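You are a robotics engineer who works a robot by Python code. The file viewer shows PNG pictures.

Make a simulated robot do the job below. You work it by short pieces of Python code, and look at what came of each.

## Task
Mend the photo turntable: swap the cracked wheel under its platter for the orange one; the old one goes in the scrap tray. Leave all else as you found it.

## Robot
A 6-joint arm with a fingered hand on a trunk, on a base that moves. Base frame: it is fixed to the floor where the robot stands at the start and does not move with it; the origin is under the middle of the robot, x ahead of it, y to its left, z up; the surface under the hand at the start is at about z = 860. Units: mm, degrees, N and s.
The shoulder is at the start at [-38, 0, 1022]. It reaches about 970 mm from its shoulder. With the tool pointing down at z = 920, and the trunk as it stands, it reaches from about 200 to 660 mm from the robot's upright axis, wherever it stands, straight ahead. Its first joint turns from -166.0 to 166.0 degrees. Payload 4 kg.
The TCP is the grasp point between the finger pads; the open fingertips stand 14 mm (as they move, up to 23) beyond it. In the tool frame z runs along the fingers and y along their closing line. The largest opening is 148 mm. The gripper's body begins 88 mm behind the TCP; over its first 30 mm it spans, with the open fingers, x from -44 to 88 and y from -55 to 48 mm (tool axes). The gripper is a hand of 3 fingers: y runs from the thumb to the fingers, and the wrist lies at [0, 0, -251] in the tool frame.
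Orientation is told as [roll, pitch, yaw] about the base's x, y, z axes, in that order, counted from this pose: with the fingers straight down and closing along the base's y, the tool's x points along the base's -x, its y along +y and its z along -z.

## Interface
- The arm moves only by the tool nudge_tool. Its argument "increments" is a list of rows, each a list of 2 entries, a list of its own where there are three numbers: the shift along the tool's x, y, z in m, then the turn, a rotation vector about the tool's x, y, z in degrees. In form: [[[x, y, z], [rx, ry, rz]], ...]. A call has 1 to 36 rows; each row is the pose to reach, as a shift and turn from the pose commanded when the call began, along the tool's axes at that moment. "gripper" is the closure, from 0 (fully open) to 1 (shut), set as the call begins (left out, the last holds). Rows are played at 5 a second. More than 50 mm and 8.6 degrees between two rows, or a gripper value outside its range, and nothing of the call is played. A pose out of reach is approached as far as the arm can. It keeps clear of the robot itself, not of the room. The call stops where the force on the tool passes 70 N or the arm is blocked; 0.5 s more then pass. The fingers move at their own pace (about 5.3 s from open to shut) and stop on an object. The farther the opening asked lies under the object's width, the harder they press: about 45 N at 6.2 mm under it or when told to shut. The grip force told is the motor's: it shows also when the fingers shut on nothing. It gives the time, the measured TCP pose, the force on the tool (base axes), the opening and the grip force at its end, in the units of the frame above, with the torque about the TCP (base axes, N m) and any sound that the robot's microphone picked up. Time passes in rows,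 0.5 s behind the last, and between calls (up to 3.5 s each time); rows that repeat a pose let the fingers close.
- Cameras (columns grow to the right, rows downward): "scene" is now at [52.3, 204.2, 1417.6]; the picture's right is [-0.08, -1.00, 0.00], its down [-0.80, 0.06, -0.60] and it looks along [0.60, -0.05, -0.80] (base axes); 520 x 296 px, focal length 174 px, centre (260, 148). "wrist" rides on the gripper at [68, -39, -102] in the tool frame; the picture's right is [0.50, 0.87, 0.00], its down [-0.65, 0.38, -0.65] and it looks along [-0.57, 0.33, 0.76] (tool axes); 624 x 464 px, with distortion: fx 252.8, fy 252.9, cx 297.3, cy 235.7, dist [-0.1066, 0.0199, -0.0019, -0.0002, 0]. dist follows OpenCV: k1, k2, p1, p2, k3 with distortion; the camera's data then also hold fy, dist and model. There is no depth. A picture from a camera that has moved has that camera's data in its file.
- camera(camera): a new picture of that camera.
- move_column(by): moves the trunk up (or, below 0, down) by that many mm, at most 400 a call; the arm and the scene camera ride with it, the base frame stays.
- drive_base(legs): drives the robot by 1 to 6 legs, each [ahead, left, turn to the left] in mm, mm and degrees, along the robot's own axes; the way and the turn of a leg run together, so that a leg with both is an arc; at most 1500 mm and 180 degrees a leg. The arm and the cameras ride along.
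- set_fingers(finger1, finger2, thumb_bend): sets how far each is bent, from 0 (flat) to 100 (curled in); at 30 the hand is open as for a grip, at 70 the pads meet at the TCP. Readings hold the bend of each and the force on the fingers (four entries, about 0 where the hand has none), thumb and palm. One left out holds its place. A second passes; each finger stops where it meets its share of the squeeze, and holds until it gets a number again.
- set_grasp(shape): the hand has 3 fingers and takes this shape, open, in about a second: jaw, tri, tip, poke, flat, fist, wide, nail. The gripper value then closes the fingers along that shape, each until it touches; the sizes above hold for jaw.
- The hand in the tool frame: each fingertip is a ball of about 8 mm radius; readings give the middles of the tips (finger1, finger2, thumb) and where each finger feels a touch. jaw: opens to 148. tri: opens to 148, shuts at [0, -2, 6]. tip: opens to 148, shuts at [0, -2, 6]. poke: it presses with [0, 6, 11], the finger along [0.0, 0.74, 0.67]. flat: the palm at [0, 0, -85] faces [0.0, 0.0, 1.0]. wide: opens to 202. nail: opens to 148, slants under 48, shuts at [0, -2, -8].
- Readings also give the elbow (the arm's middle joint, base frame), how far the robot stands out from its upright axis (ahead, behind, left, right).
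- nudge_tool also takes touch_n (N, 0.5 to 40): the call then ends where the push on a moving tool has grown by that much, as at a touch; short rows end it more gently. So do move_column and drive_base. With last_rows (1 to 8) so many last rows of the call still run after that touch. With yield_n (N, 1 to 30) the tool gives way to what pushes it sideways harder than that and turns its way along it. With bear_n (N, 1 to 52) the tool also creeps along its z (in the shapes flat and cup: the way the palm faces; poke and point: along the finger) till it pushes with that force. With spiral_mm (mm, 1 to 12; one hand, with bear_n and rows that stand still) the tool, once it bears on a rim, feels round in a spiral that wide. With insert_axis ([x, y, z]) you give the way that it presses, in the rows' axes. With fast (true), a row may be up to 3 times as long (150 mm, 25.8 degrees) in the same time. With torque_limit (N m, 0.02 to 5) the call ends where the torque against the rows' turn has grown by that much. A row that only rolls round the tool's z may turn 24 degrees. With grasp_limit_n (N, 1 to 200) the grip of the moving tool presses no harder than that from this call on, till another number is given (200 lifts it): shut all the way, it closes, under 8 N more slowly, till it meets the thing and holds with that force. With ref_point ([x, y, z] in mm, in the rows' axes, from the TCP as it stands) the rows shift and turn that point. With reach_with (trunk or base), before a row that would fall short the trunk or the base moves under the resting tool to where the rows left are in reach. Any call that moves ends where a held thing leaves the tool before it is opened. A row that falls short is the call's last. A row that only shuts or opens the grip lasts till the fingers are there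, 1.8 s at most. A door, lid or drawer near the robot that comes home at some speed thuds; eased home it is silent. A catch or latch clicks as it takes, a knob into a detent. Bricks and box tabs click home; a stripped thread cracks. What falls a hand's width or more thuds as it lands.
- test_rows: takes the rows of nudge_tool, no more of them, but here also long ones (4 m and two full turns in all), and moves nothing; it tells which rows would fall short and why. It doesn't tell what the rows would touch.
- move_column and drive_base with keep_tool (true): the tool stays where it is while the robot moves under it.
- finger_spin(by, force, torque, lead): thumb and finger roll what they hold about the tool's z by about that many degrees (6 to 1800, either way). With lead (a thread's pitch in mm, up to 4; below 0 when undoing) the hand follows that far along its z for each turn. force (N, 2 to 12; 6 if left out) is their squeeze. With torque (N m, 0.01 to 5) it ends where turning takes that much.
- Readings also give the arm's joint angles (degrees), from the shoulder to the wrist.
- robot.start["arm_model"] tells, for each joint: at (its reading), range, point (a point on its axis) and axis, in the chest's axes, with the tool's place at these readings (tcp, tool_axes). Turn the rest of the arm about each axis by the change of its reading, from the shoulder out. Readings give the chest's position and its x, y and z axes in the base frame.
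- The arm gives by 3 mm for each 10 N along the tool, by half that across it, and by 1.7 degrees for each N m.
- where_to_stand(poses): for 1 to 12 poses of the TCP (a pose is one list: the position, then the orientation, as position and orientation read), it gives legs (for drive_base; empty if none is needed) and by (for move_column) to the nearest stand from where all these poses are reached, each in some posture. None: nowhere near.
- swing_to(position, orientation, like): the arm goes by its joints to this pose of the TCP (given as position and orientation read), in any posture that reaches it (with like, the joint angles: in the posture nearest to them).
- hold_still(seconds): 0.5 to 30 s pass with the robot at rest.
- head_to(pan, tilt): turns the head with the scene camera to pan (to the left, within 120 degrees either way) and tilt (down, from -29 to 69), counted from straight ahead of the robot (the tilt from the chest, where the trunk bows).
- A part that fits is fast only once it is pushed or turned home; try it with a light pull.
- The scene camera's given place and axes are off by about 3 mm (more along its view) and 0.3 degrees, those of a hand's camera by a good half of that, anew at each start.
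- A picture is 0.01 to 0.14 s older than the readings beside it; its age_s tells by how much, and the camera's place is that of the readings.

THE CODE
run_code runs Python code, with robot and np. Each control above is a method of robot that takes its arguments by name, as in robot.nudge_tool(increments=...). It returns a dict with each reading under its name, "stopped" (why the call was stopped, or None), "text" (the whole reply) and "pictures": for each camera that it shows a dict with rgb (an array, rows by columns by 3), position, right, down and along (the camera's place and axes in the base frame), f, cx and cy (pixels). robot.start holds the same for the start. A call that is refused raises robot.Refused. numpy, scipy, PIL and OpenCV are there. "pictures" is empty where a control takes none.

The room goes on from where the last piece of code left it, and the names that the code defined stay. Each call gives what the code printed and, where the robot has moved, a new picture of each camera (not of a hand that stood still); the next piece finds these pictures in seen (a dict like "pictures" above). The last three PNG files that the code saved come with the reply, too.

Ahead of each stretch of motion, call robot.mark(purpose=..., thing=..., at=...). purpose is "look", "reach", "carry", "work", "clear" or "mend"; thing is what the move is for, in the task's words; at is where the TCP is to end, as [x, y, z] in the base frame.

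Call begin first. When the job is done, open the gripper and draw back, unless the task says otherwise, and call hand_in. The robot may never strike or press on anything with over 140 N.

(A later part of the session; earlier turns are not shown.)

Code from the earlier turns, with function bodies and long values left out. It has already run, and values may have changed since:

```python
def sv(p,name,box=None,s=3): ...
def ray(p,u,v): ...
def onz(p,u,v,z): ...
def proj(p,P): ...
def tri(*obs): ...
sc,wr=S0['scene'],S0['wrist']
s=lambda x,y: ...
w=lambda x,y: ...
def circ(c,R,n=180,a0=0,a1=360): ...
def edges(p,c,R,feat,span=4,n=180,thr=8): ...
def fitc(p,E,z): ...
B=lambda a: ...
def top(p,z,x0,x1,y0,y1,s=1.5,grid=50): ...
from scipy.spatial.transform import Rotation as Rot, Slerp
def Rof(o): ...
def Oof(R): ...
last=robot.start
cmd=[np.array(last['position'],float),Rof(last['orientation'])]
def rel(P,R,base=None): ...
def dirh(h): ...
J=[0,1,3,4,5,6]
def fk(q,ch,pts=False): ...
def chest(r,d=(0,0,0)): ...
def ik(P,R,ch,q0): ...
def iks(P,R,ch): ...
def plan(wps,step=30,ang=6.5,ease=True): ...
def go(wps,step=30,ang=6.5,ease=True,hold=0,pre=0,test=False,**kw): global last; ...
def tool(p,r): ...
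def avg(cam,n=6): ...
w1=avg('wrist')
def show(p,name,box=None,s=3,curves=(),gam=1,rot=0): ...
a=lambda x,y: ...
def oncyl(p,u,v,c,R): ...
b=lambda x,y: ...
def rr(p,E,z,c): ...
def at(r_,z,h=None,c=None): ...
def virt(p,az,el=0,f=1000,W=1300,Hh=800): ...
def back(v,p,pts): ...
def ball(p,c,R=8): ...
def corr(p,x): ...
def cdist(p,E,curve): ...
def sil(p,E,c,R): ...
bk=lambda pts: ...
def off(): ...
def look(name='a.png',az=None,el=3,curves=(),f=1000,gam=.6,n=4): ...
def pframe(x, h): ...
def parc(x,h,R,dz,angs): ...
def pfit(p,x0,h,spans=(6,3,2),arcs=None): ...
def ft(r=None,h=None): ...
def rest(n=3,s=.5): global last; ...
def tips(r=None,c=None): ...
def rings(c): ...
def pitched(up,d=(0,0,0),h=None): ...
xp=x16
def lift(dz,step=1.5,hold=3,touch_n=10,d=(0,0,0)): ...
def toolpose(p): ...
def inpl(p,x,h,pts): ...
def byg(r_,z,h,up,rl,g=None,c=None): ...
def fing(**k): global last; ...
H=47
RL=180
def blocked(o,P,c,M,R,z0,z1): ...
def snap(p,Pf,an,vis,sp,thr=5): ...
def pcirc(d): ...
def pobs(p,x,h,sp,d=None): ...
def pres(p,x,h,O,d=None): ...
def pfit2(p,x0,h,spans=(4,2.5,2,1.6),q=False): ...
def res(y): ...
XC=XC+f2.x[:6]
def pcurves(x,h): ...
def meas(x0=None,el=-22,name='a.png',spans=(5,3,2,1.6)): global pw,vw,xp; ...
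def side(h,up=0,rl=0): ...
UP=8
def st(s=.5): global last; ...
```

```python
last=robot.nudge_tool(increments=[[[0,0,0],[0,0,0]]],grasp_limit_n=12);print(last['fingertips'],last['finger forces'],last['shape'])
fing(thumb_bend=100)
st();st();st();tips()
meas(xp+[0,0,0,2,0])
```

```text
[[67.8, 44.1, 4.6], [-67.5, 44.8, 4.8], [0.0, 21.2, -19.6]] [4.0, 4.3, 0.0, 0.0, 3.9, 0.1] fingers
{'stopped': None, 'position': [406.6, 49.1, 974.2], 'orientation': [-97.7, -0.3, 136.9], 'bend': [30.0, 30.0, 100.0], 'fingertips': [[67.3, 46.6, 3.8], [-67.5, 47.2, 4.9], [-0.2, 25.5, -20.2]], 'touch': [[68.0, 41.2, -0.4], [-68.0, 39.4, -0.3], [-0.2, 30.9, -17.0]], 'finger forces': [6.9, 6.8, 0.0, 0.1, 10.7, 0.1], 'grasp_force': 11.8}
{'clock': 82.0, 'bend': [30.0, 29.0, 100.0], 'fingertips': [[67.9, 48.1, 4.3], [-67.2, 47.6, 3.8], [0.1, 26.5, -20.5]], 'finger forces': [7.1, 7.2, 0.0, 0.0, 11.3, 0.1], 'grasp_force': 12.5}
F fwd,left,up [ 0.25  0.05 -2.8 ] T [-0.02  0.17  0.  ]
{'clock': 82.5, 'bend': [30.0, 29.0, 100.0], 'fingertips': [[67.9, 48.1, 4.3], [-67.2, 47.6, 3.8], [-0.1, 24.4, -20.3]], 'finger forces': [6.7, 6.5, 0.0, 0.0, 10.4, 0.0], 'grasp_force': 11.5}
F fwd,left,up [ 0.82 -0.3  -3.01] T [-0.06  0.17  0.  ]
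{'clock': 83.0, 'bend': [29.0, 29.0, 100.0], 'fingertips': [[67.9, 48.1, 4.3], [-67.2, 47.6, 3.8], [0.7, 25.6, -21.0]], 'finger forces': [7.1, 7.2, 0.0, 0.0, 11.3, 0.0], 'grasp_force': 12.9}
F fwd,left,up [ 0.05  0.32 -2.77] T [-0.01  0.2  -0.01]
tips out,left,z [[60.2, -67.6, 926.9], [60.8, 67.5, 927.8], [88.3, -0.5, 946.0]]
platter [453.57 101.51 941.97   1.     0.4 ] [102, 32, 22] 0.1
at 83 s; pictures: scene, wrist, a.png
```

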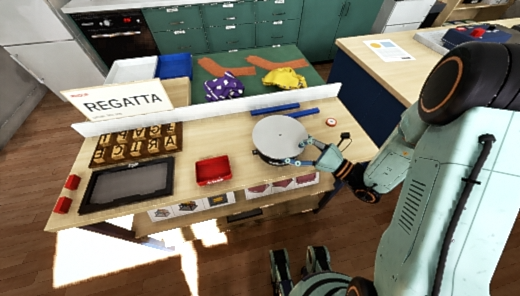

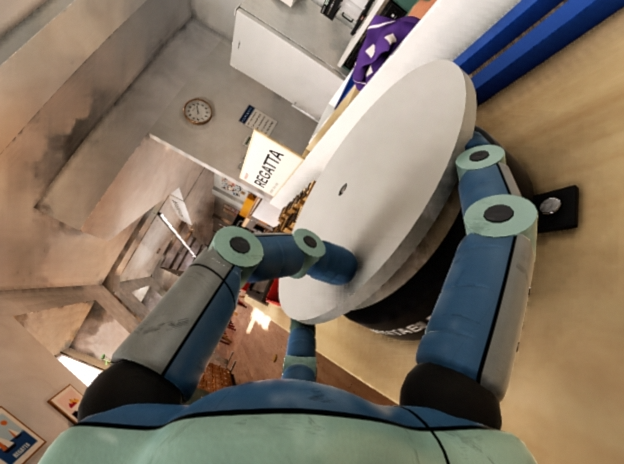

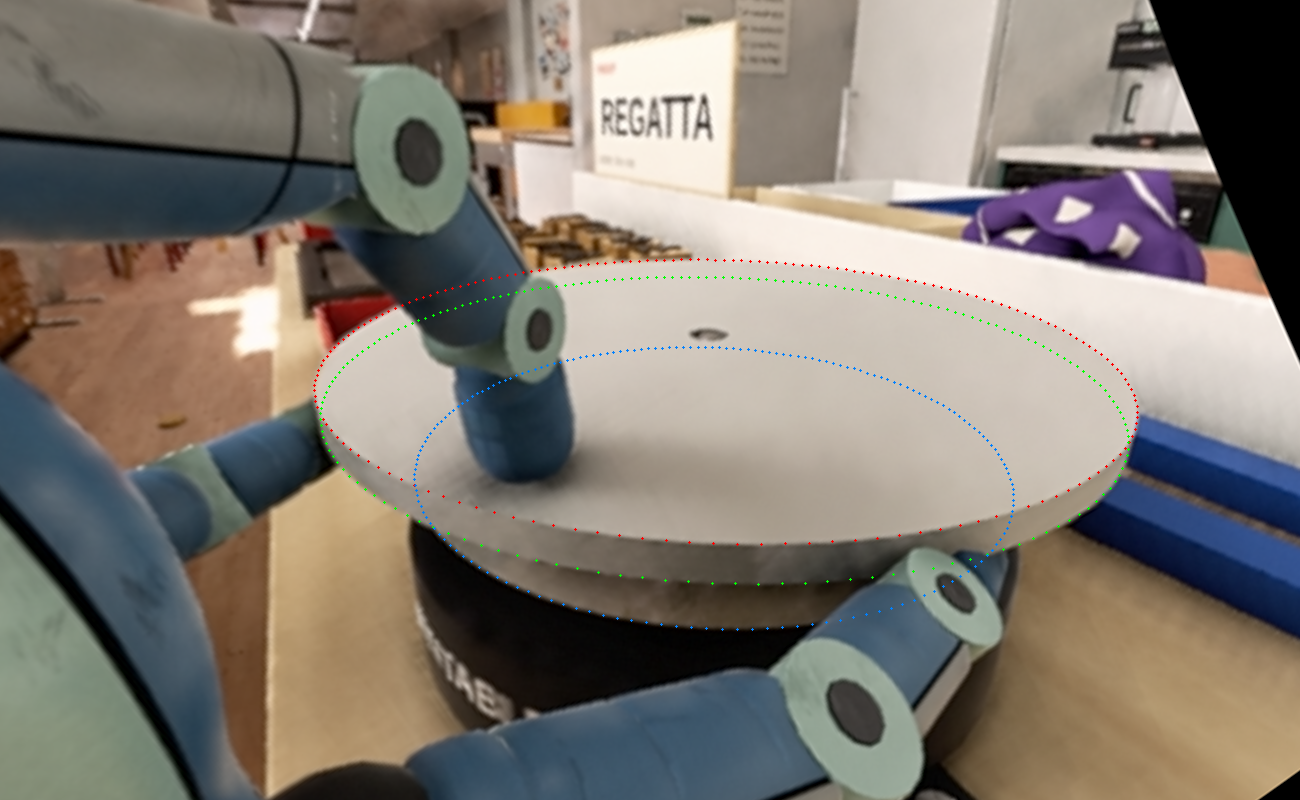

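```python
pB=pw;xB=xp.copy();rB=last;cmdB=[cmd[0].copy(),cmd[1].copy()]
r=go([pitched(UP,[0,0,10])],step=1.5,hold=3,touch_n=8);ft();tips()
meas(xp+[0,0,last['position'][2]-rB['position'][2],0,0])
```

```text
clock: 85.4
position: [405.5, 51.5, 985.1]
orientation: [-98.0, -0.1, 136.9]
contact_force: [-0.1, -0.1, -2.9]
mean force: [-0.29, -0.16, -2.95]
ft_torque: [-0.13, 0.16, 0.0]
opening: 61.3
grasp_force: 12.0
shape: fingers
bend: [29.0, 29.0, 100.0]
finger forces: [6.8, 6.8, 0.1, 0.1, 10.5, 0.0]
fingertips: [[67.9, 48.1, 4.3], [-67.2, 47.6, 3.8], [0.3, 25.4, -21.1]]
touch: [[68.5, 40.8, -0.2], [-68.6, 40.8, -0.2], [0.7, 32.0, -16.9]]
joint angles: [24.9, 27.7, 0.0, 141.1, 109.1, 101.8, 2.9]
elbow: [204.9, -85.0, 1294.7]
joints allow a turn about the tool's z of: [170.0, -170.0]
trunk travel left (down, up): [-172.0, 145.0]
robot x, y, heading: [-0.9, 0.8, 0.3]
stands out: [477.0, 313.0, 340.0, 260.0]
chest position: [-67.8, -0.0, 1027.1]
chest axes: [[0.982, 0.0, -0.1887], [0.0, 1.0, 0.0], [0.1887, 0.0, 0.982]]
head pan, tilt: [-4.5, 53.3]
F fwd,left,up [-0.31  0.1  -2.95] T [0.03 0.2  0.  ]
tips out,left,z [[59.0, -65.3, 937.9], [59.3, 69.8, 938.6], [87.2, 2.3, 957.0]]
platter [454.58 101.23 953.93   1.18   0.35] [101, 29, 22] 0.11
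at 85 s; pictures: scene, wrist, a.png
```

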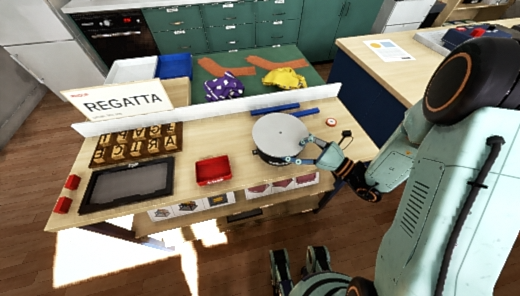

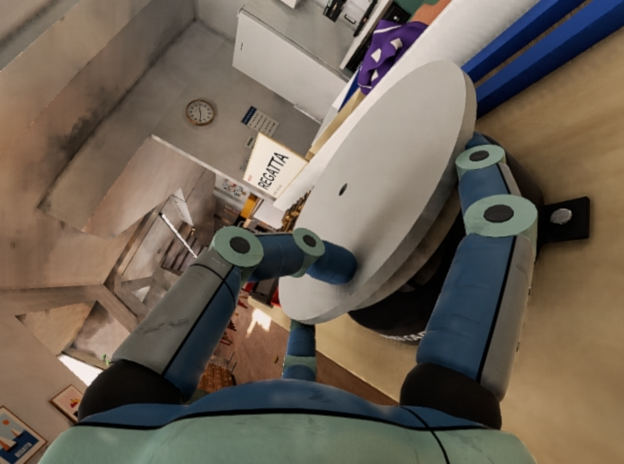

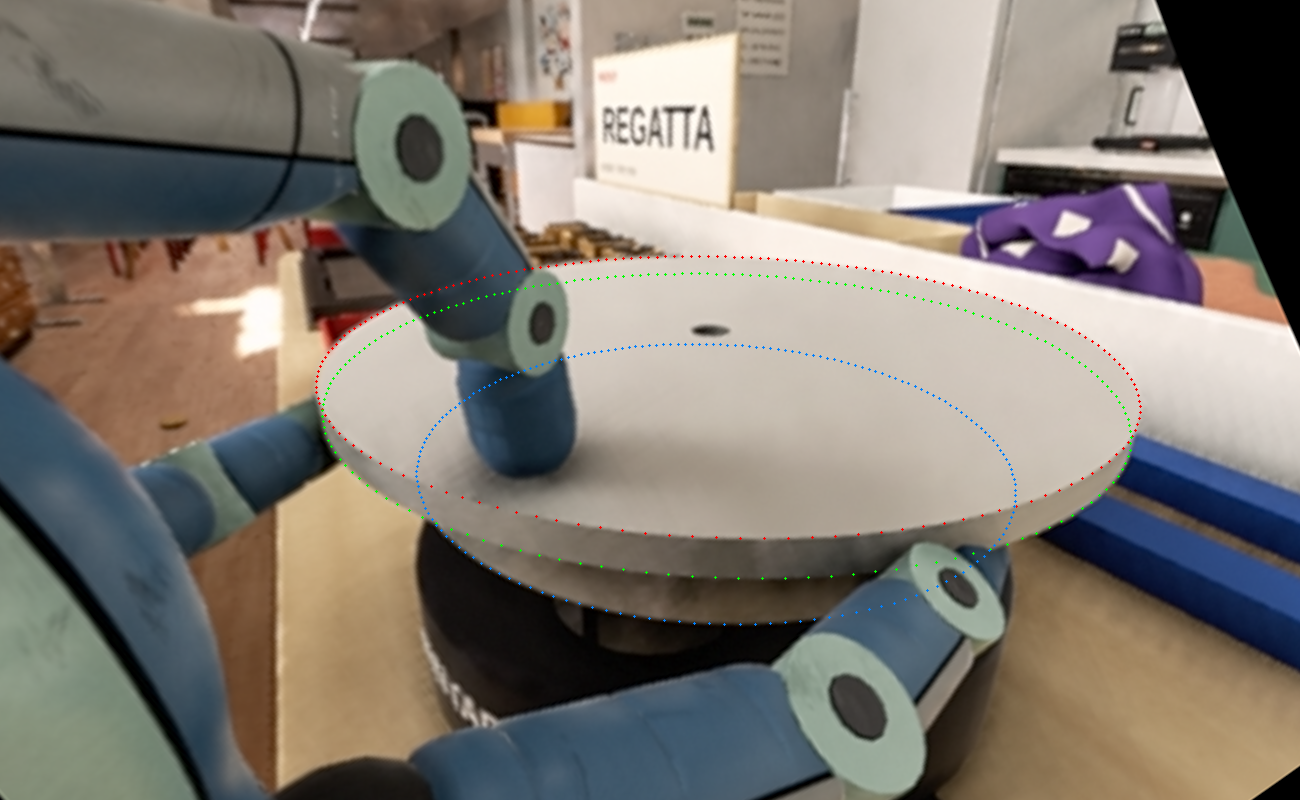

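```python
pC=pw;xC=xp.copy();rC=last
UP=7.2
r=go([pitched(UP,[0,0,36])],step=4,hold=1,touch_n=8);ft();tips()
meas(xp+[0,0,last['position'][2]-rC['position'][2]-1,-.8,0])
s9=avg('scene');show(s9,'c.png',(230,95,390,195),8)
```

```text
clock: 88.0
position: [406.1, 50.1, 1021.5]
orientation: [-97.2, -0.2, 137.0]
contact_force: [0.5, 0.4, -3.5]
ft_torque: [-0.14, 0.13, -0.01]
opening: 61.3
grasp_force: 12.5
shape: fingers
bend: [29.0, 29.0, 100.0]
finger forces: [7.3, 7.2, 0.0, 0.1, 11.3, 0.0]
fingertips: [[67.9, 48.1, 4.3], [-67.2, 47.6, 3.8], [-0.2, 25.8, -21.8]]
touch: [[67.8, 40.5, -3.0], [-68.4, 41.0, -2.3], [-0.1, 31.9, -18.1]]
joint angles: [25.5, 20.1, 0.0, 142.1, 109.6, 99.1, 9.2]
elbow: [171.4, -68.9, 1325.6]
joints allow a turn about the tool's z of: [160.0, -180.0]
trunk travel left (down, up): [-172.0, 145.0]
robot x, y, heading: [-0.9, 0.8, 0.3]
stands out: [477.0, 313.0, 340.0, 260.0]
chest position: [-67.7, -0.0, 1027.1]
chest axes: [[0.982, 0.0, -0.1887], [0.0, 1.0, 0.0], [0.1887, 0.0, 0.982]]
head pan, tilt: [-4.5, 53.3]
F fwd,left,up [ 0.63 -0.09 -3.5 ] T [-0.    0.19 -0.01]
tips out,left,z [[60.2, -66.6, 974.1], [60.7, 68.5, 975.0], [88.9, 1.5, 993.2]]
platter [454.97 100.3  988.5    1.11   0.29] [98, 33, 22] 0.2
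at 88 s; pictures: scene, wrist, a.png, c.png
```

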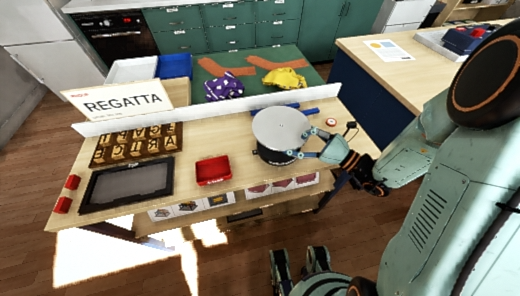

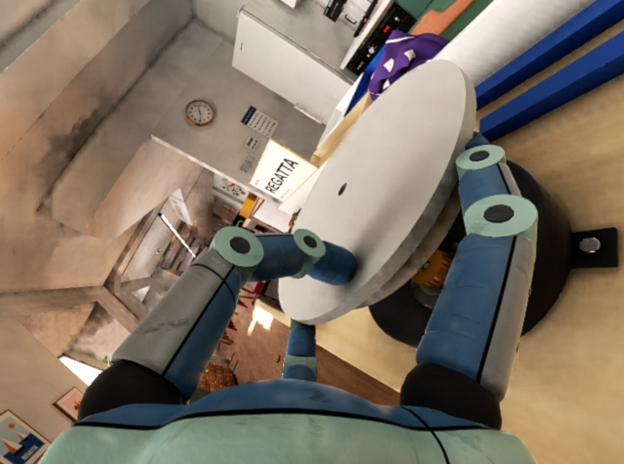

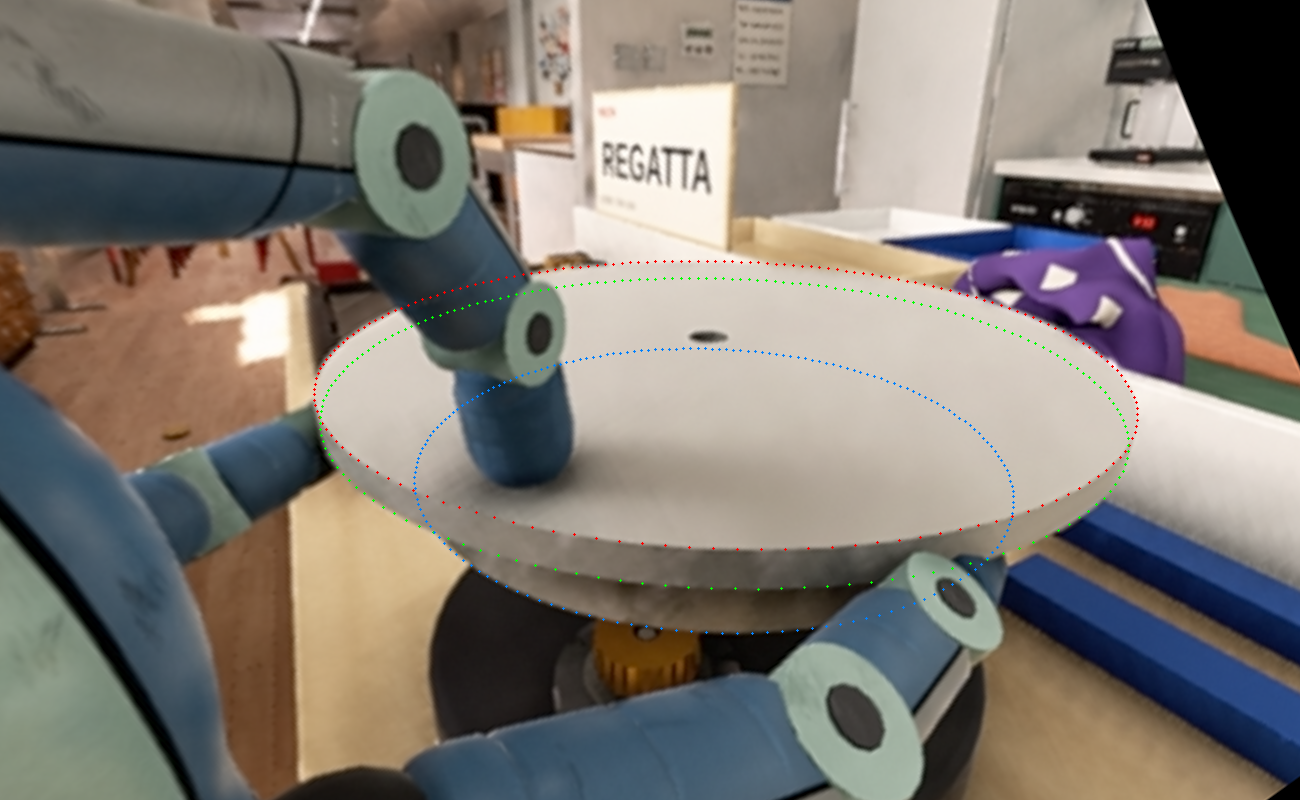

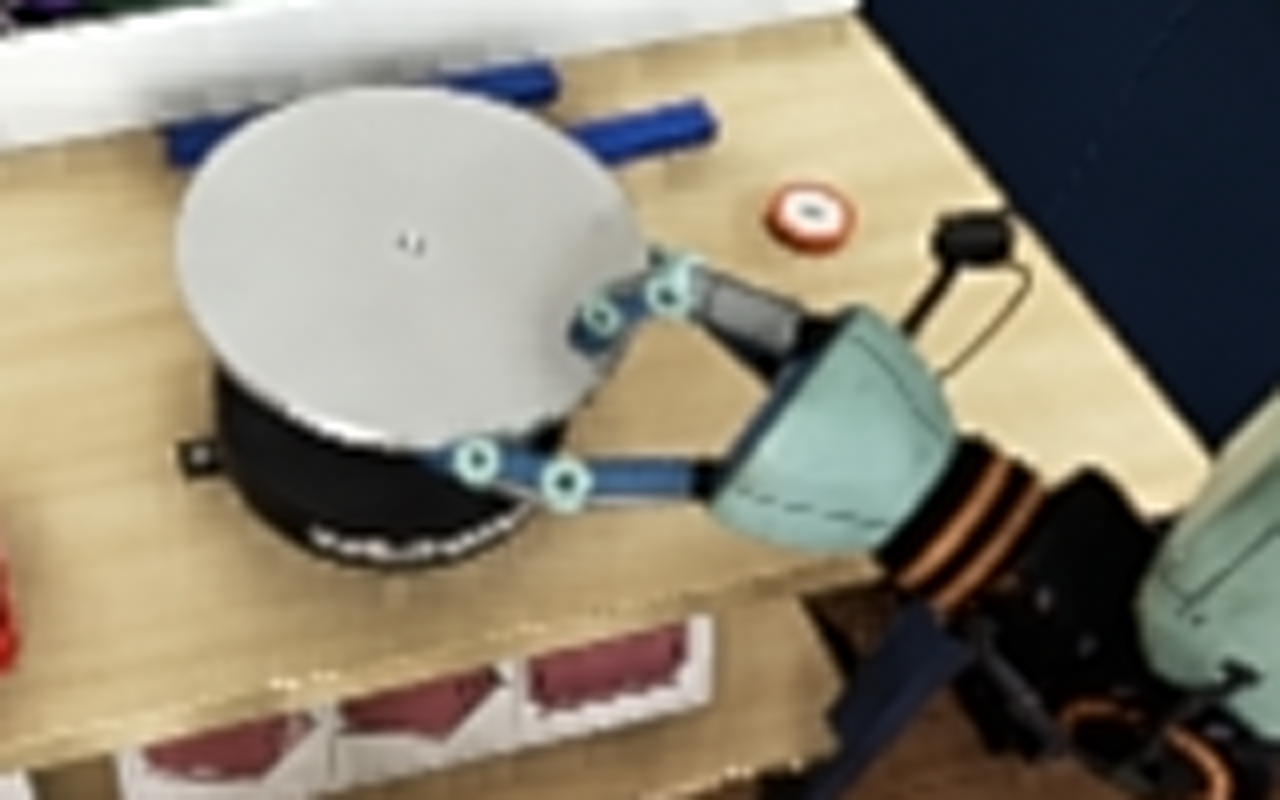

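```python
pD=pw;xD=xp.copy();rD=last;cmdD=[cmd[0].copy(),cmd[1].copy()]
PC=cmd[1].T@(xp[:3]-cmd[0])   # platter centre in commanded tool frame
D=np.array([425,-130,892.5])
def byc(c,h,up=None): 
    R=side(h,UP if up is None else up,RL);return np.array(c,float)-R@PC,R
wps=[byc([440,-20,988.5],39),byc([427,-118,965],31),byc(D+[0,0,10],30)]
def ok(wps,**k):
    rows=[rel(p,r) for p,r in plan(wps,**k)];t=robot.test_rows(increments=rows)['text'];print(len(rows),t.split('\n')[0]);return t.startswith('every')
robot.mark(purpose='carry',thing='platter',at=list(byc(D,30)[0]))
if ok(wps,step=14):
    r=go(wps,step=14,hold=1);H=30;ft();tips(c=D)
    meas([*(D+[0,0,10]),1.1,.3])
```

```text
21 every row is in reach
clock: 92.8
position: [363.7, -164.7, 937.5]
orientation: [-97.2, 0.0, 119.9]
contact_force: [-0.6, -0.3, -2.9]
ft_torque: [-0.1, 0.18, -0.02]
opening: 61.4
grasp_force: 12.4
shape: fingers
bend: [29.0, 29.0, 100.0]
finger forces: [6.9, 6.9, 0.0, 0.0, 11.0, 0.1]
fingertips: [[67.9, 48.1, 4.3], [-68.9, 48.2, 4.4], [-0.3, 24.5, -20.8]]
touch: [[68.4, 41.1, -2.0], [-67.7, 40.5, -2.0], [0.2, 32.3, -17.2]]
joint angles: [54.5, 40.8, 0.0, 132.1, 96.6, 105.9, 1.6]
elbow: [167.0, -222.0, 1247.0]
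joints allow a turn about the tool's z of: [170.0, -170.0]
trunk travel left (down, up): [-172.0, 145.0]
robot x, y, heading: [-0.9, 0.8, 0.3]
stands out: [419.0, 313.0, 340.0, 342.0]
chest position: [-67.8, -0.0, 1027.1]
chest axes: [[0.982, 0.0, -0.1887], [0.0, 1.0, 0.0], [0.1887, 0.0, 0.982]]
head pan, tilt: [-4.5, 53.3]
F fwd,left,up [-0.67  0.04 -2.9 ] T [ 0.    0.21 -0.02]
tips out,left,z [[60.3, -67.3, 890.3], [59.9, 69.5, 890.2], [88.0, 0.9, 910.6]]
platter [ 425.46 -130.31  902.73   -0.03    0.03] [76, 35, 23] 0.19
at 93 s; pictures: scene, wrist, a.png
```

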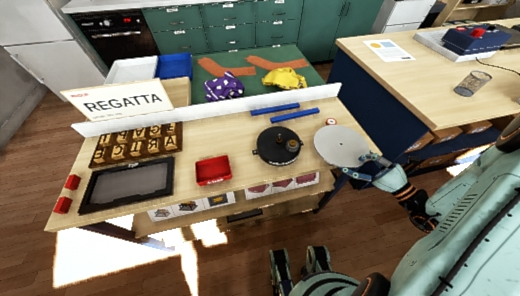

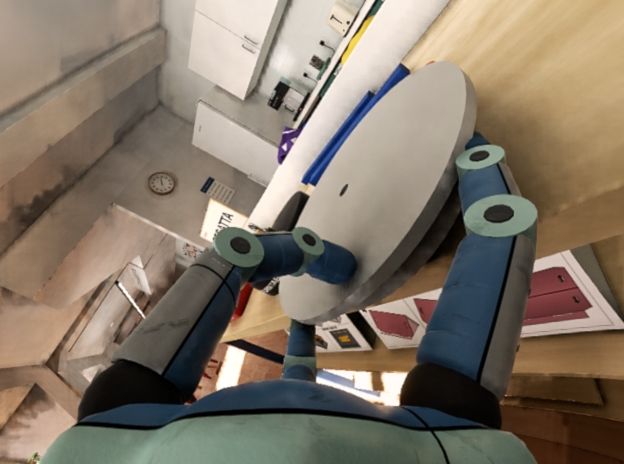

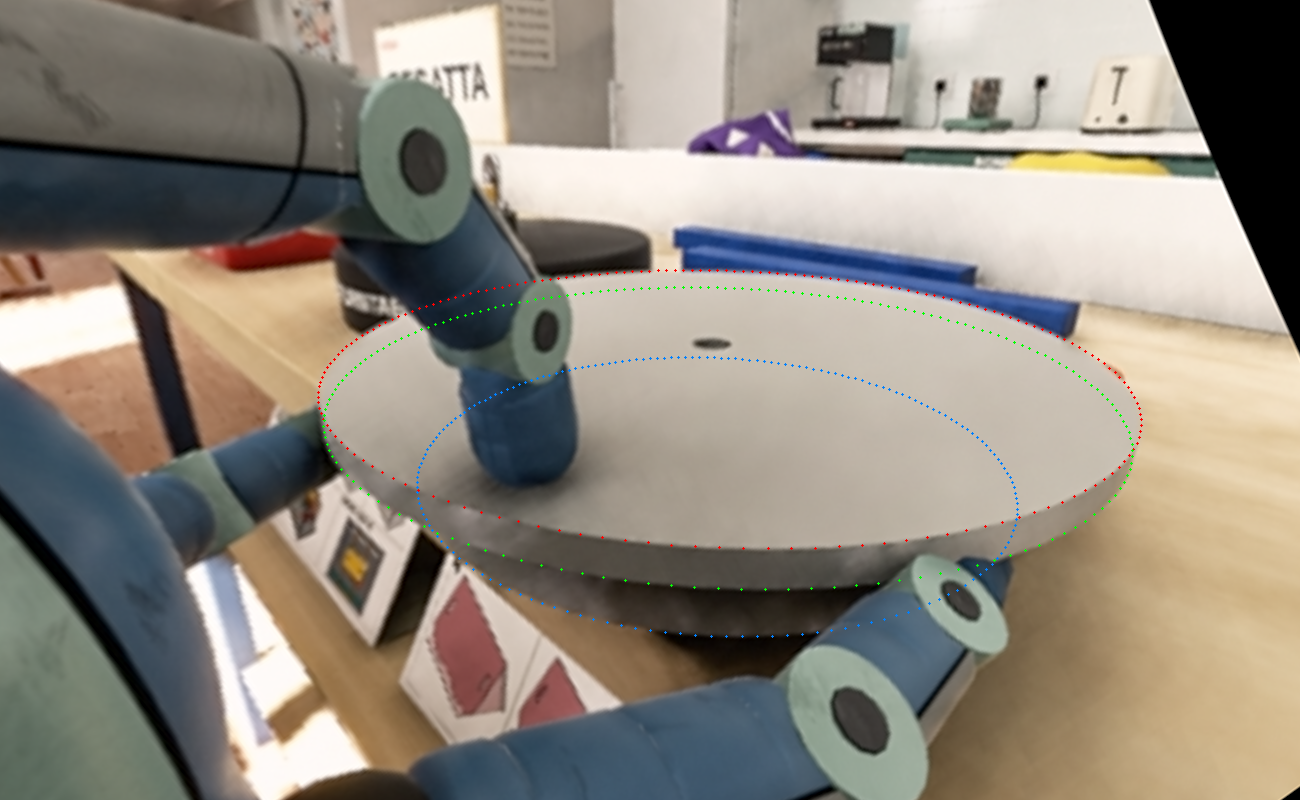

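```python
r=go([pitched(UP,[0,0,-11.5])],step=3);ft()
UP=5
r=go([pitched(UP,[0,0,-6])],step=2.5,ang=1,ease=False,hold=1,grasp_limit_n=5);ft();tips(c=D)
meas([*D,0,0])
```

```text
clock: 94.0
position: [363.7, -163.9, 925.6]
orientation: [-97.3, 0.1, 119.9]
contact_force: [0.3, -0.6, -0.5]
ft_torque: [-0.2, 0.14, -0.01]
opening: 61.4
grasp_force: 13.2
shape: fingers
bend: [29.0, 29.0, 100.0]
finger forces: [5.8, 7.0, 0.0, 0.0, 12.7, 0.0]
fingertips: [[67.9, 48.1, 4.3], [-68.9, 48.2, 4.4], [-0.3, 24.5, -20.8]]
touch: [[68.1, 41.2, -2.3], [-67.5, 41.6, -2.5], [0.2, 31.7, -17.4]]
joint angles: [54.2, 42.8, 0.0, 131.5, 96.5, 106.1, 0.2]
elbow: [173.0, -228.8, 1234.1]
joints allow a turn about the tool's z of: [170.0, -170.0]
trunk travel left (down, up): [-172.0, 145.0]
robot x, y, heading: [-0.9, 0.8, 0.3]
stands out: [419.0, 313.0, 340.0, 343.0]
chest position: [-67.9, -0.0, 1027.2]
chest axes: [[0.9821, 0.0, -0.1885], [0.0, 1.0, 0.0], [0.1885, 0.0, 0.9821]]
head pan, tilt: [-4.5, 53.3]
F fwd,left,up [-0.04 -0.67 -0.5 ] T [-0.1   0.22 -0.01]
clock: 95.2
position: [364.6, -163.1, 918.6]
orientation: [-95.3, 0.2, 119.7]
contact_force: [-0.9, -0.2, 3.1]
ft_torque: [-0.01, 0.11, 0.0]
opening: 61.0
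grasp_force: 4.7
shape: fingers
bend: [31.0, 31.0, 95.0]
finger forces: [1.7, 1.2, 0.1, 0.0, 5.6, 0.0]
fingertips: [[67.9, 42.8, 4.9], [-68.7, 43.0, 5.3], [0.3, 20.9, -18.5]]
touch: [[68.4, 35.9, -0.2], [-68.7, 35.4, 0.5], [0.1, 27.2, -15.9]]
joint angles: [54.2, 42.2, 0.0, 131.6, 96.5, 104.1, 0.6]
elbow: [170.6, -224.7, 1240.2]
joints allow a turn about the tool's z of: [170.0, -170.0]
trunk travel left (down, up): [-172.0, 145.0]
robot x, y, heading: [-0.9, 0.8, 0.3]
stands out: [419.0, 313.0, 340.0, 342.0]
chest position: [-68.0, 0.1, 1027.1]
chest axes: [[0.9821, 0.0, -0.1884], [0.0, 1.0, -0.0001], [0.1884, 0.0001, 0.9821]]
head pan, tilt: [-4.5, 53.3]
F fwd,left,up [-0.88  0.28  3.1 ] T [0.05 0.1  0.  ]
tips out,left,z [[60.4, -66.6, 876.7], [59.2, 70.0, 876.0], [85.4, 1.2, 896.1]]
platter [ 425.73 -128.32  890.65    0.26    0.13] [79, 35, 19] 0.12
at 95 s; pictures: scene, wrist, a.png
```

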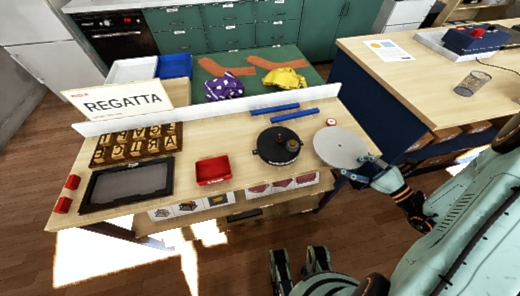

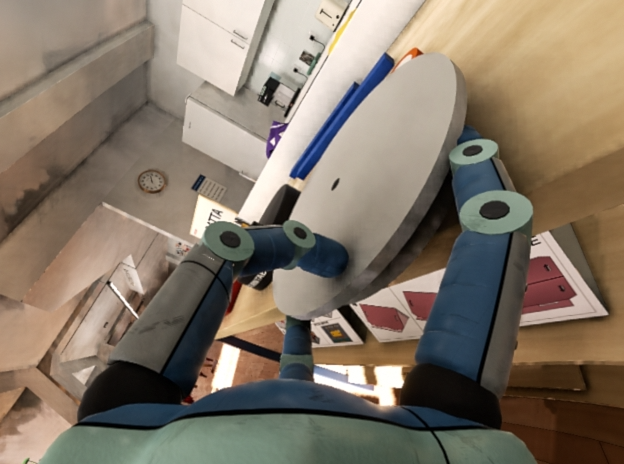

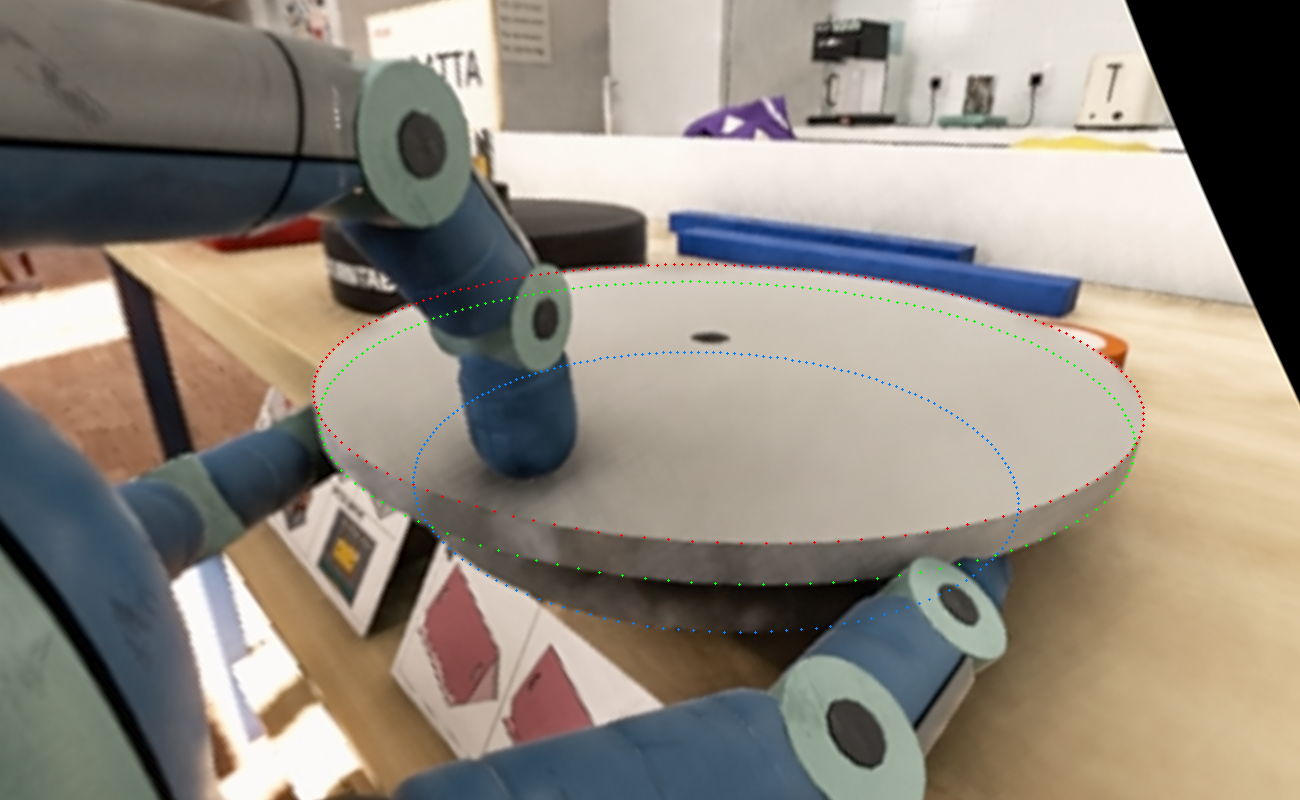

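```python
robot.mark(purpose='clear',thing='platter',at=list(at(118,912,c=D)))
UP=3
r=go([pitched(UP,[0,0,-6])],step=3,ang=1,ease=False,grasp_limit_n=1.5);tips(c=D)
cmdE=[cmd[0].copy(),cmd[1].copy()];rE=last
fing(thumb_bend=55)
wps=[pitched(UP,-dirh(H)*48)]
if ok(wps,step=12): r=go(wps,step=12);ft();tips(c=D)
meas([425.7,-129,890.7,0,0]);xE=xp.copy()
s10=avg('scene',8);show(s10,'c.png',(245,115,315,175),16,gam=.7)
```

```text
clock: 96.7
position: [365.4, -164.8, 916.6]
orientation: [-92.8, 0.1, 119.8]
contact_force: [-1.0, 0.2, 3.7]
ft_torque: [-0.01, 0.07, -0.01]
opening: 60.2
grasp_force: 1.9
shape: fingers
bend: [31.0, 31.0, 88.0]
finger forces: [0.0, 0.1, 0.0, 0.0, 4.0, 0.1]
fingertips: [[67.9, 41.2, 6.2], [-68.7, 41.5, 5.6], [0.7, 19.3, -16.8]]
touch: [-, -, [-0.1, 24.4, -17.0]]
joint angles: [54.5, 41.0, 0.0, 132.1, 96.5, 101.6, 1.5]
elbow: [165.8, -223.2, 1244.9]
joints allow a turn about the tool's z of: [170.0, -170.0]
trunk travel left (down, up): [-172.0, 145.0]
robot x, y, heading: [-0.9, 0.8, 0.3]
stands out: [418.0, 314.0, 340.0, 342.0]
chest position: [-68.2, -0.0, 1027.1]
chest axes: [[0.9821, 0.0001, -0.1883], [-0.0001, 1.0, 0.0], [0.1883, 0.0, 0.9821]]
head pan, tilt: [-4.5, 53.3]
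stopped in row 3: the held thing left the tool; the commanded pose is now the measured one
tips out,left,z [[61.0, -68.3, 875.9], [61.2, 68.3, 875.3], [84.9, -1.0, 896.5]]
{'stopped': None, 'position': [366.3, -162.4, 915.3], 'orientation': [-93.1, 0.0, 119.9], 'bend': [31.0, 31.0, 80.0], 'fingertips': [[67.9, 41.2, 6.2], [-68.7, 41.5, 5.6], [-0.1, 11.7, -12.5]], 'touch': None, 'finger forces': [0.0, 0.1, 0.0, 0.0, 0.0, 0.0], 'grasp_force': 0.0}
6 every row is in reach
clock: 99.7
position: [324.1, -187.5, 914.9]
orientation: [-93.1, 0.0, 119.9]
contact_force: [0.9, 1.2, -0.2]
ft_torque: [0.01, -0.02, -0.01]
opening: 65.8
grasp_force: 0.1
shape: fingers
bend: [31.0, 31.0, 69.0]
finger forces: [0.1, 0.0, 0.0, 0.0, 0.1, 0.1]
fingertips: [[67.9, 41.2, 6.2], [-68.7, 41.5, 5.6], [-0.1, -2.2, -1.2]]
joint angles: [62.1, 42.7, 0.0, 131.8, 88.6, 102.7, 0.1]
elbow: [138.4, -249.6, 1240.8]
joints allow a turn about the tool's z of: [170.0, -170.0]
trunk travel left (down, up): [-172.0, 145.0]
robot x, y, heading: [-0.9, 0.8, 0.3]
stands out: [377.0, 313.0, 340.0, 366.0]
chest position: [-67.9, -0.0, 1027.1]
chest axes: [[0.9821, 0.0, -0.1886], [0.0, 1.0, 0.0], [0.1886, 0.0, 0.9821]]
head pan, tilt: [-4.5, 53.3]
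F fwd,left,up [ 1.38  0.59 -0.2 ] T [-0.   -0.02 -0.01]
tips out,left,z [[107.8, -67.3, 874.1], [108.2, 69.3, 873.8], [117.4, 0.8, 917.0]]
platter [ 425.73 -127.64  891.38    0.28    0.09] [76, 46, 37] 0.18
at 100 s; pictures: scene, wrist, a.png, c.png
```

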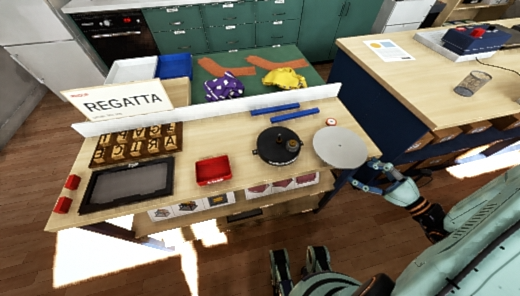

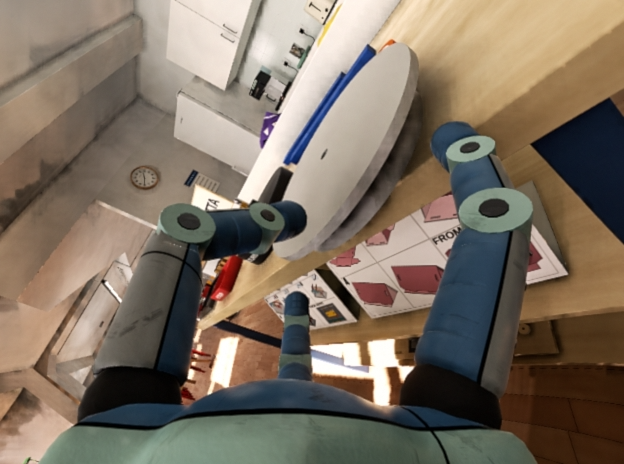

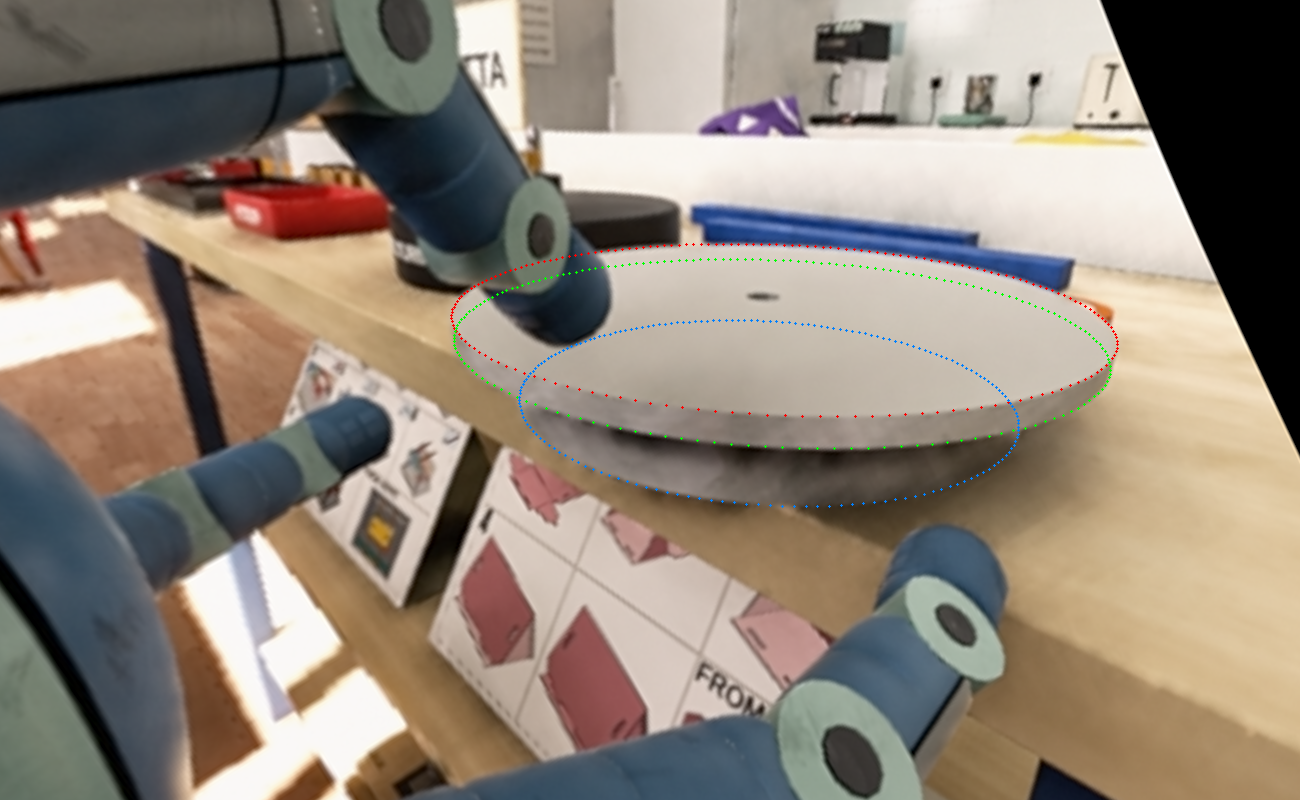

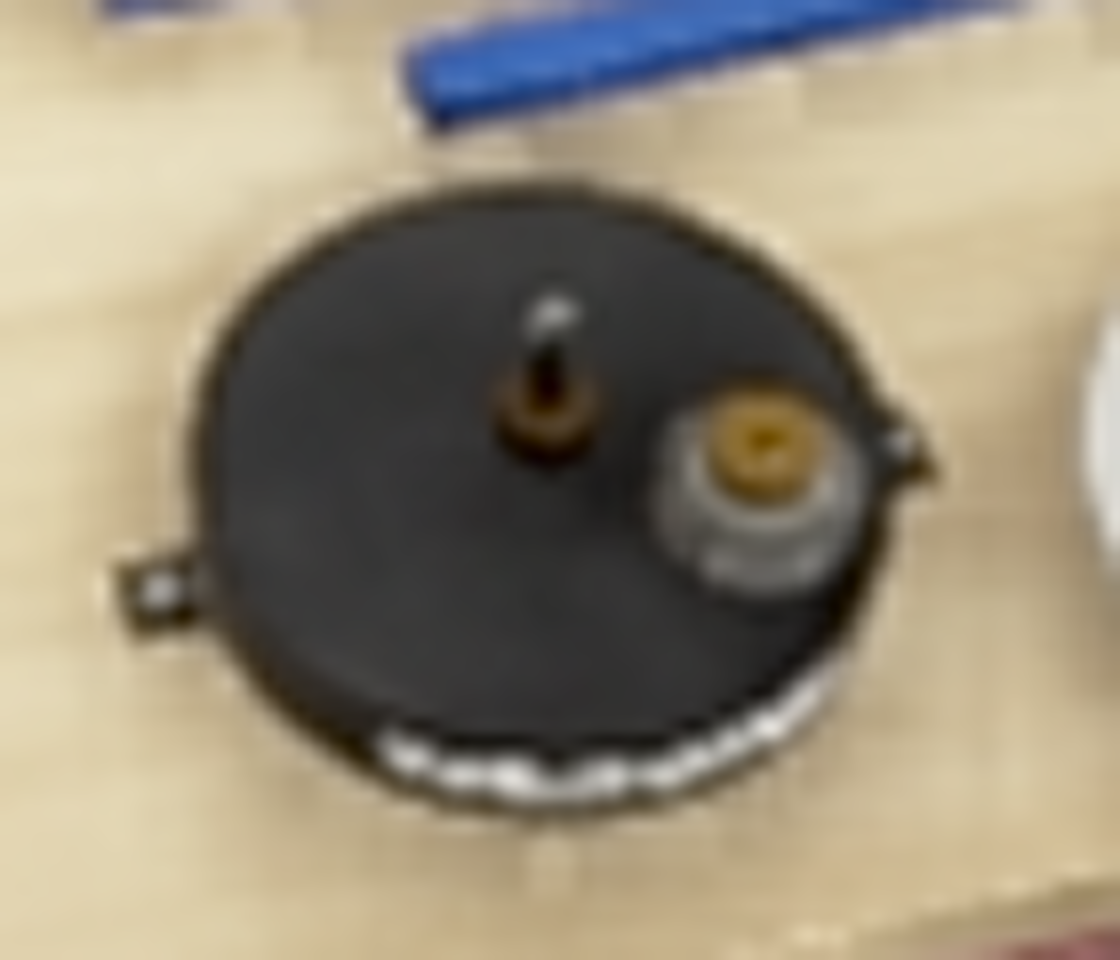

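```python
Dp=np.array([425.7,-128.2,891.0]); cmdF=[cmd[0].copy(),cmd[1].copy()]; rF=last
N=np.array([425,55.,931]); dn=lambda y:Rof([0,0,y])
ch=chest(last)
Rm=Slerp([0,1],Rot.from_matrix([cmd[1],dn(205)]))([.15,.6]).as_matrix()
wps=[([325,-185,985],Rm[0]),([385,-80,1030],Rm[1]),([423,40,1010],dn(205))]
q=np.array(last['joint angles'])[J]
for P,R in plan(wps,25,7.5):
    q,e=ik(P,R,ch,q);print(q.round(0),round(min((P+R@np.array(t))[2] for t in([71,41,6],[-71,41,6],[0,-82,6]))))
robot.mark(purpose='reach',thing='nut on the cracked wheel',at=list(N))
if ok(wps,step=25,ang=7.5):
    last=robot.set_grasp(shape='tip')
    r=go(wps,step=25,ang=7.5,gripper=0.7,grasp_limit_n=200)
    n1=corr(avg('wrist'),XC);show(n1,'a.png',(180,20,420,220),5,gam=.7)
```

```text
[ 63.  39. 131.  87. 101.   3.] 888
[ 64.  32. 131.  83.  98.   6.] 912
[ 64.  26. 129.  80.  96.  10.] 929
[ 63.  22. 127.  76.  94.  12.] 937
[ 62.  18. 125.  73.  91.  13.] 944
[ 59.  14. 124.  70.  88.  16.] 952
[ 55.  10. 122.  67.  84.  18.] 958
[ 51.   7. 120.  63.  80.  21.] 965
[ 46.   4. 119.  59.  77.  24.] 971
[ 41.   2. 117.  55.  73.  28.] 977
[ 35.  -0. 115.  49.  70.  33.] 981
[ 30.  -1. 113.  43.  67.  37.] 985
[ 24.  -2. 111.  35.  64.  43.] 990
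[ 17.  -2. 108.  27.  63.  49.] 994
[ 10.  -1. 106.  19.  62.  56.] 998
[  4.   1. 104.  11.  62.  62.] 1001
[ -3.   3. 101.   3.  64.  68.] 1003
[ -6.   4. 100.  -1.  65.  71.] 1004
18 every row is in reach
clock: 104.6
position: [423.0, 41.1, 1007.8]
orientation: [0.3, 0.2, -154.9]
contact_force: [0.0, -0.3, -0.4]
ft_torque: [0.01, 0.0, 0.0]
opening: 43.6
grasp_force: 0.2
shape: tip
bend: [58.0, 58.0, 58.0]
finger forces: [0.0, 0.0, 0.1, 0.0, 0.0, 0.0]
fingertips: [[25.9, 14.8, 6.1], [-25.7, 14.6, 6.4], [-0.3, -29.4, 5.3]]
joint angles: [-6.0, 4.2, 0.0, 100.3, -1.5, 64.3, 71.4]
elbow: [97.4, 9.1, 1375.7]
joints allow a turn about the tool's z of: [100.0, -240.0]
trunk travel left (down, up): [-172.0, 145.0]
robot x, y, heading: [-0.9, 0.8, 0.3]
stands out: [493.0, 313.0, 340.0, 260.0]
chest position: [-67.9, -0.1, 1027.1]
chest axes: [[0.9821, 0.0, -0.1885], [0.0, 1.0, 0.0001], [0.1885, -0.0001, 0.9821]]
head pan, tilt: [-4.5, 53.3]
at 105 s; pictures: scene, wrist, a.png
```

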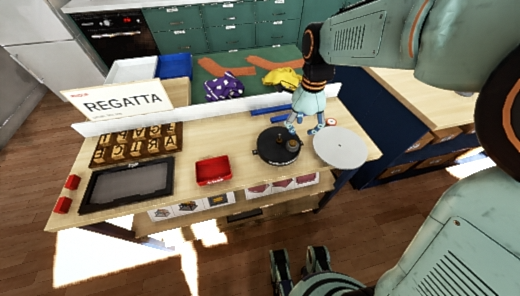

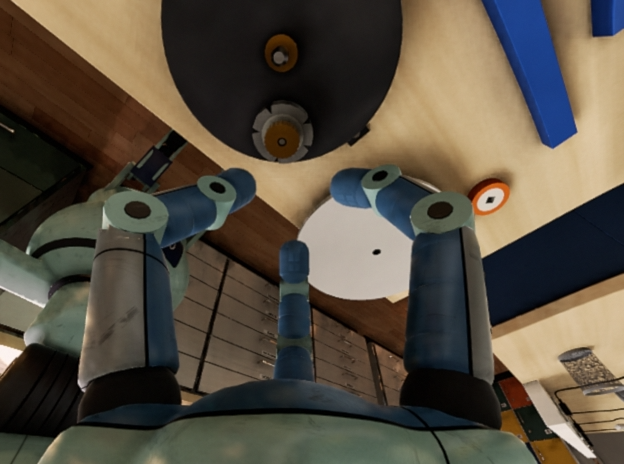

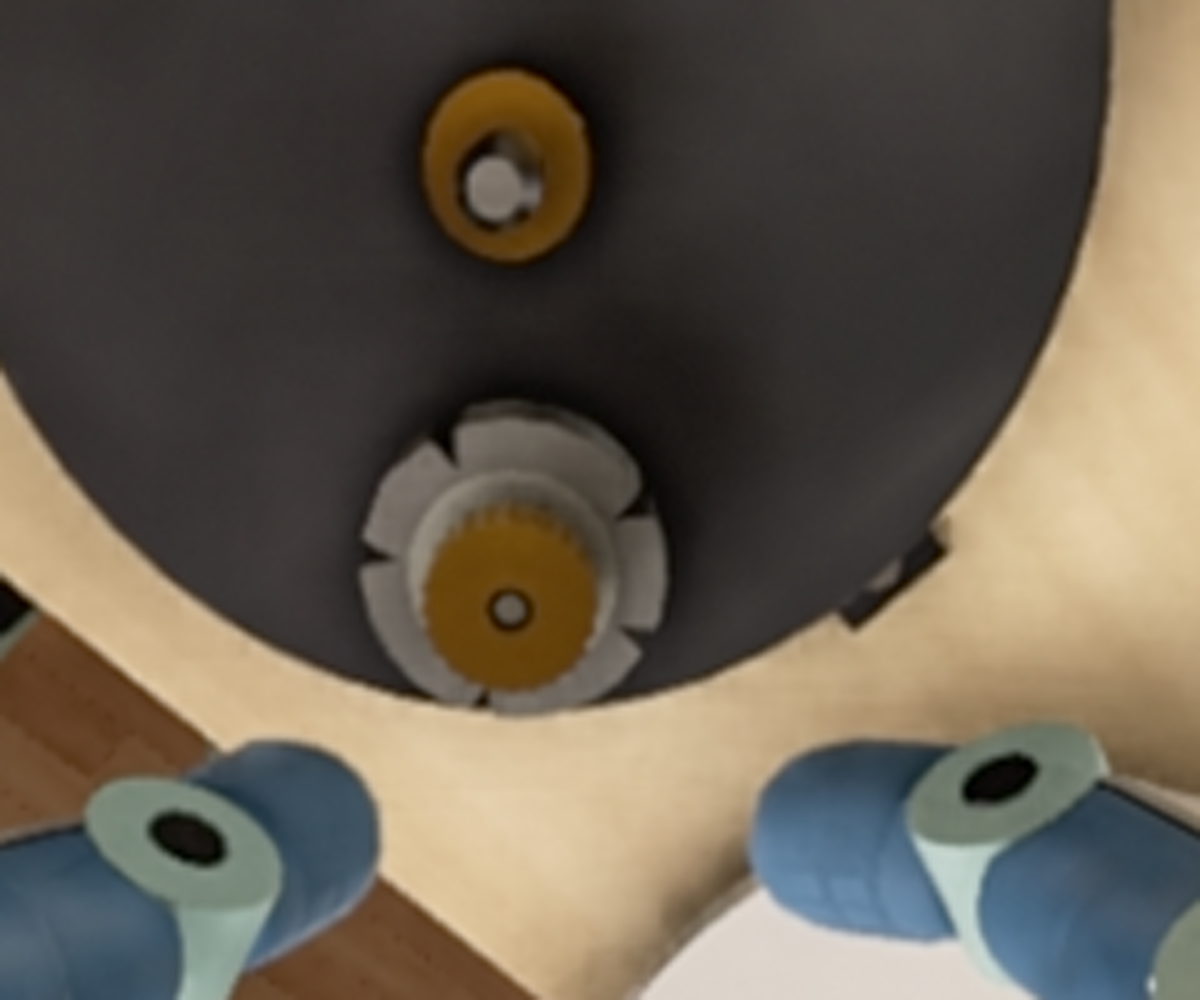

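```python
z5=lambda x,y:(180+x/5-.5,20+y/5-.5)
vD=virt(pD,47+26,-22,700)
print('stud',tri((n1,*z5(510,609)),(vD,646,633)))
print('spindle',onz(n1,*z5(493,188),940.7),onz(n1,*z5(508,166),912))
for z in (928,931,934): print(z,onz(n1,*z5(510,609),z),fitc(n1,[z5(*e) for e in[(424,605),(445,662),(510,691),(575,662),(597,605)]],z)[0])
print('wheel',fitc(n1,[z5(*e) for e in[(361,580),(385,652),(450,707),(520,716),(610,682),(666,580),(615,465),(510,418),(395,470)]],920))
print('orange',tri((n1,490,200),(corr(wr,XC),20+176/4-.5,143/4-.5),(corr(w1,XC),1,221.3)))
N=onz(n1,*z5(510,609),931);o=off();print(o)
r=go([([N[0],N[1],962]-o,None)],step=14)
n2=corr(avg('wrist'),XC);show(n2,'a.png',(200,60,400,240),6,gam=.7)
```

```text
stud (array([423.4,  55.3, 930.6]), [0.1, 0.1])
spindle [453.99  98.55 940.7 ] [454.62  98.59 912.  ]
928 [422.82  54.61 928.  ] [422.75  54.56  12.52]
931 [423.58  55.42 931.  ] [423.51  55.37  12.31]
934 [424.34  56.23 934.  ] [424.27  56.19  12.1 ]
wheel (array([423.67,  56.12,  22.51]), np.float64(0.2689447742906168))
orange (array([ 570.4, -150.1,  874.2]), [0.2, 0.4, 0.4])
[ 0.   1.1 -2.2]
clock: 105.9
position: [423.7, 56.0, 962.7]
orientation: [0.2, 0.3, -154.9]
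contact_force: [-0.7, 0.0, -0.1]
ft_torque: [0.02, 0.0, -0.01]
opening: 43.6
grasp_force: 0.1
shape: tip
bend: [58.0, 58.0, 58.0]
finger forces: [0.0, 0.0, 0.0, 0.1, 0.1, 0.0]
fingertips: [[25.9, 14.8, 6.1], [-25.7, 14.6, 6.4], [-0.3, -29.4, 5.3]]
joint angles: [-7.7, 7.2, 0.0, 104.4, -1.9, 57.4, 73.5]
elbow: [111.9, 11.5, 1367.1]
joints allow a turn about the tool's z of: [100.0, -240.0]
trunk travel left (down, up): [-172.0, 145.0]
robot x, y, heading: [-0.9, 0.8, 0.3]
stands out: [493.0, 313.0, 340.0, 260.0]
chest position: [-67.9, -0.0, 1027.1]
chest axes: [[0.9821, 0.0, -0.1886], [0.0, 1.0, 0.0], [0.1886, 0.0, 0.9821]]
head pan, tilt: [-4.5, 53.3]
at 106 s; pictures: scene, wrist, a.png
```

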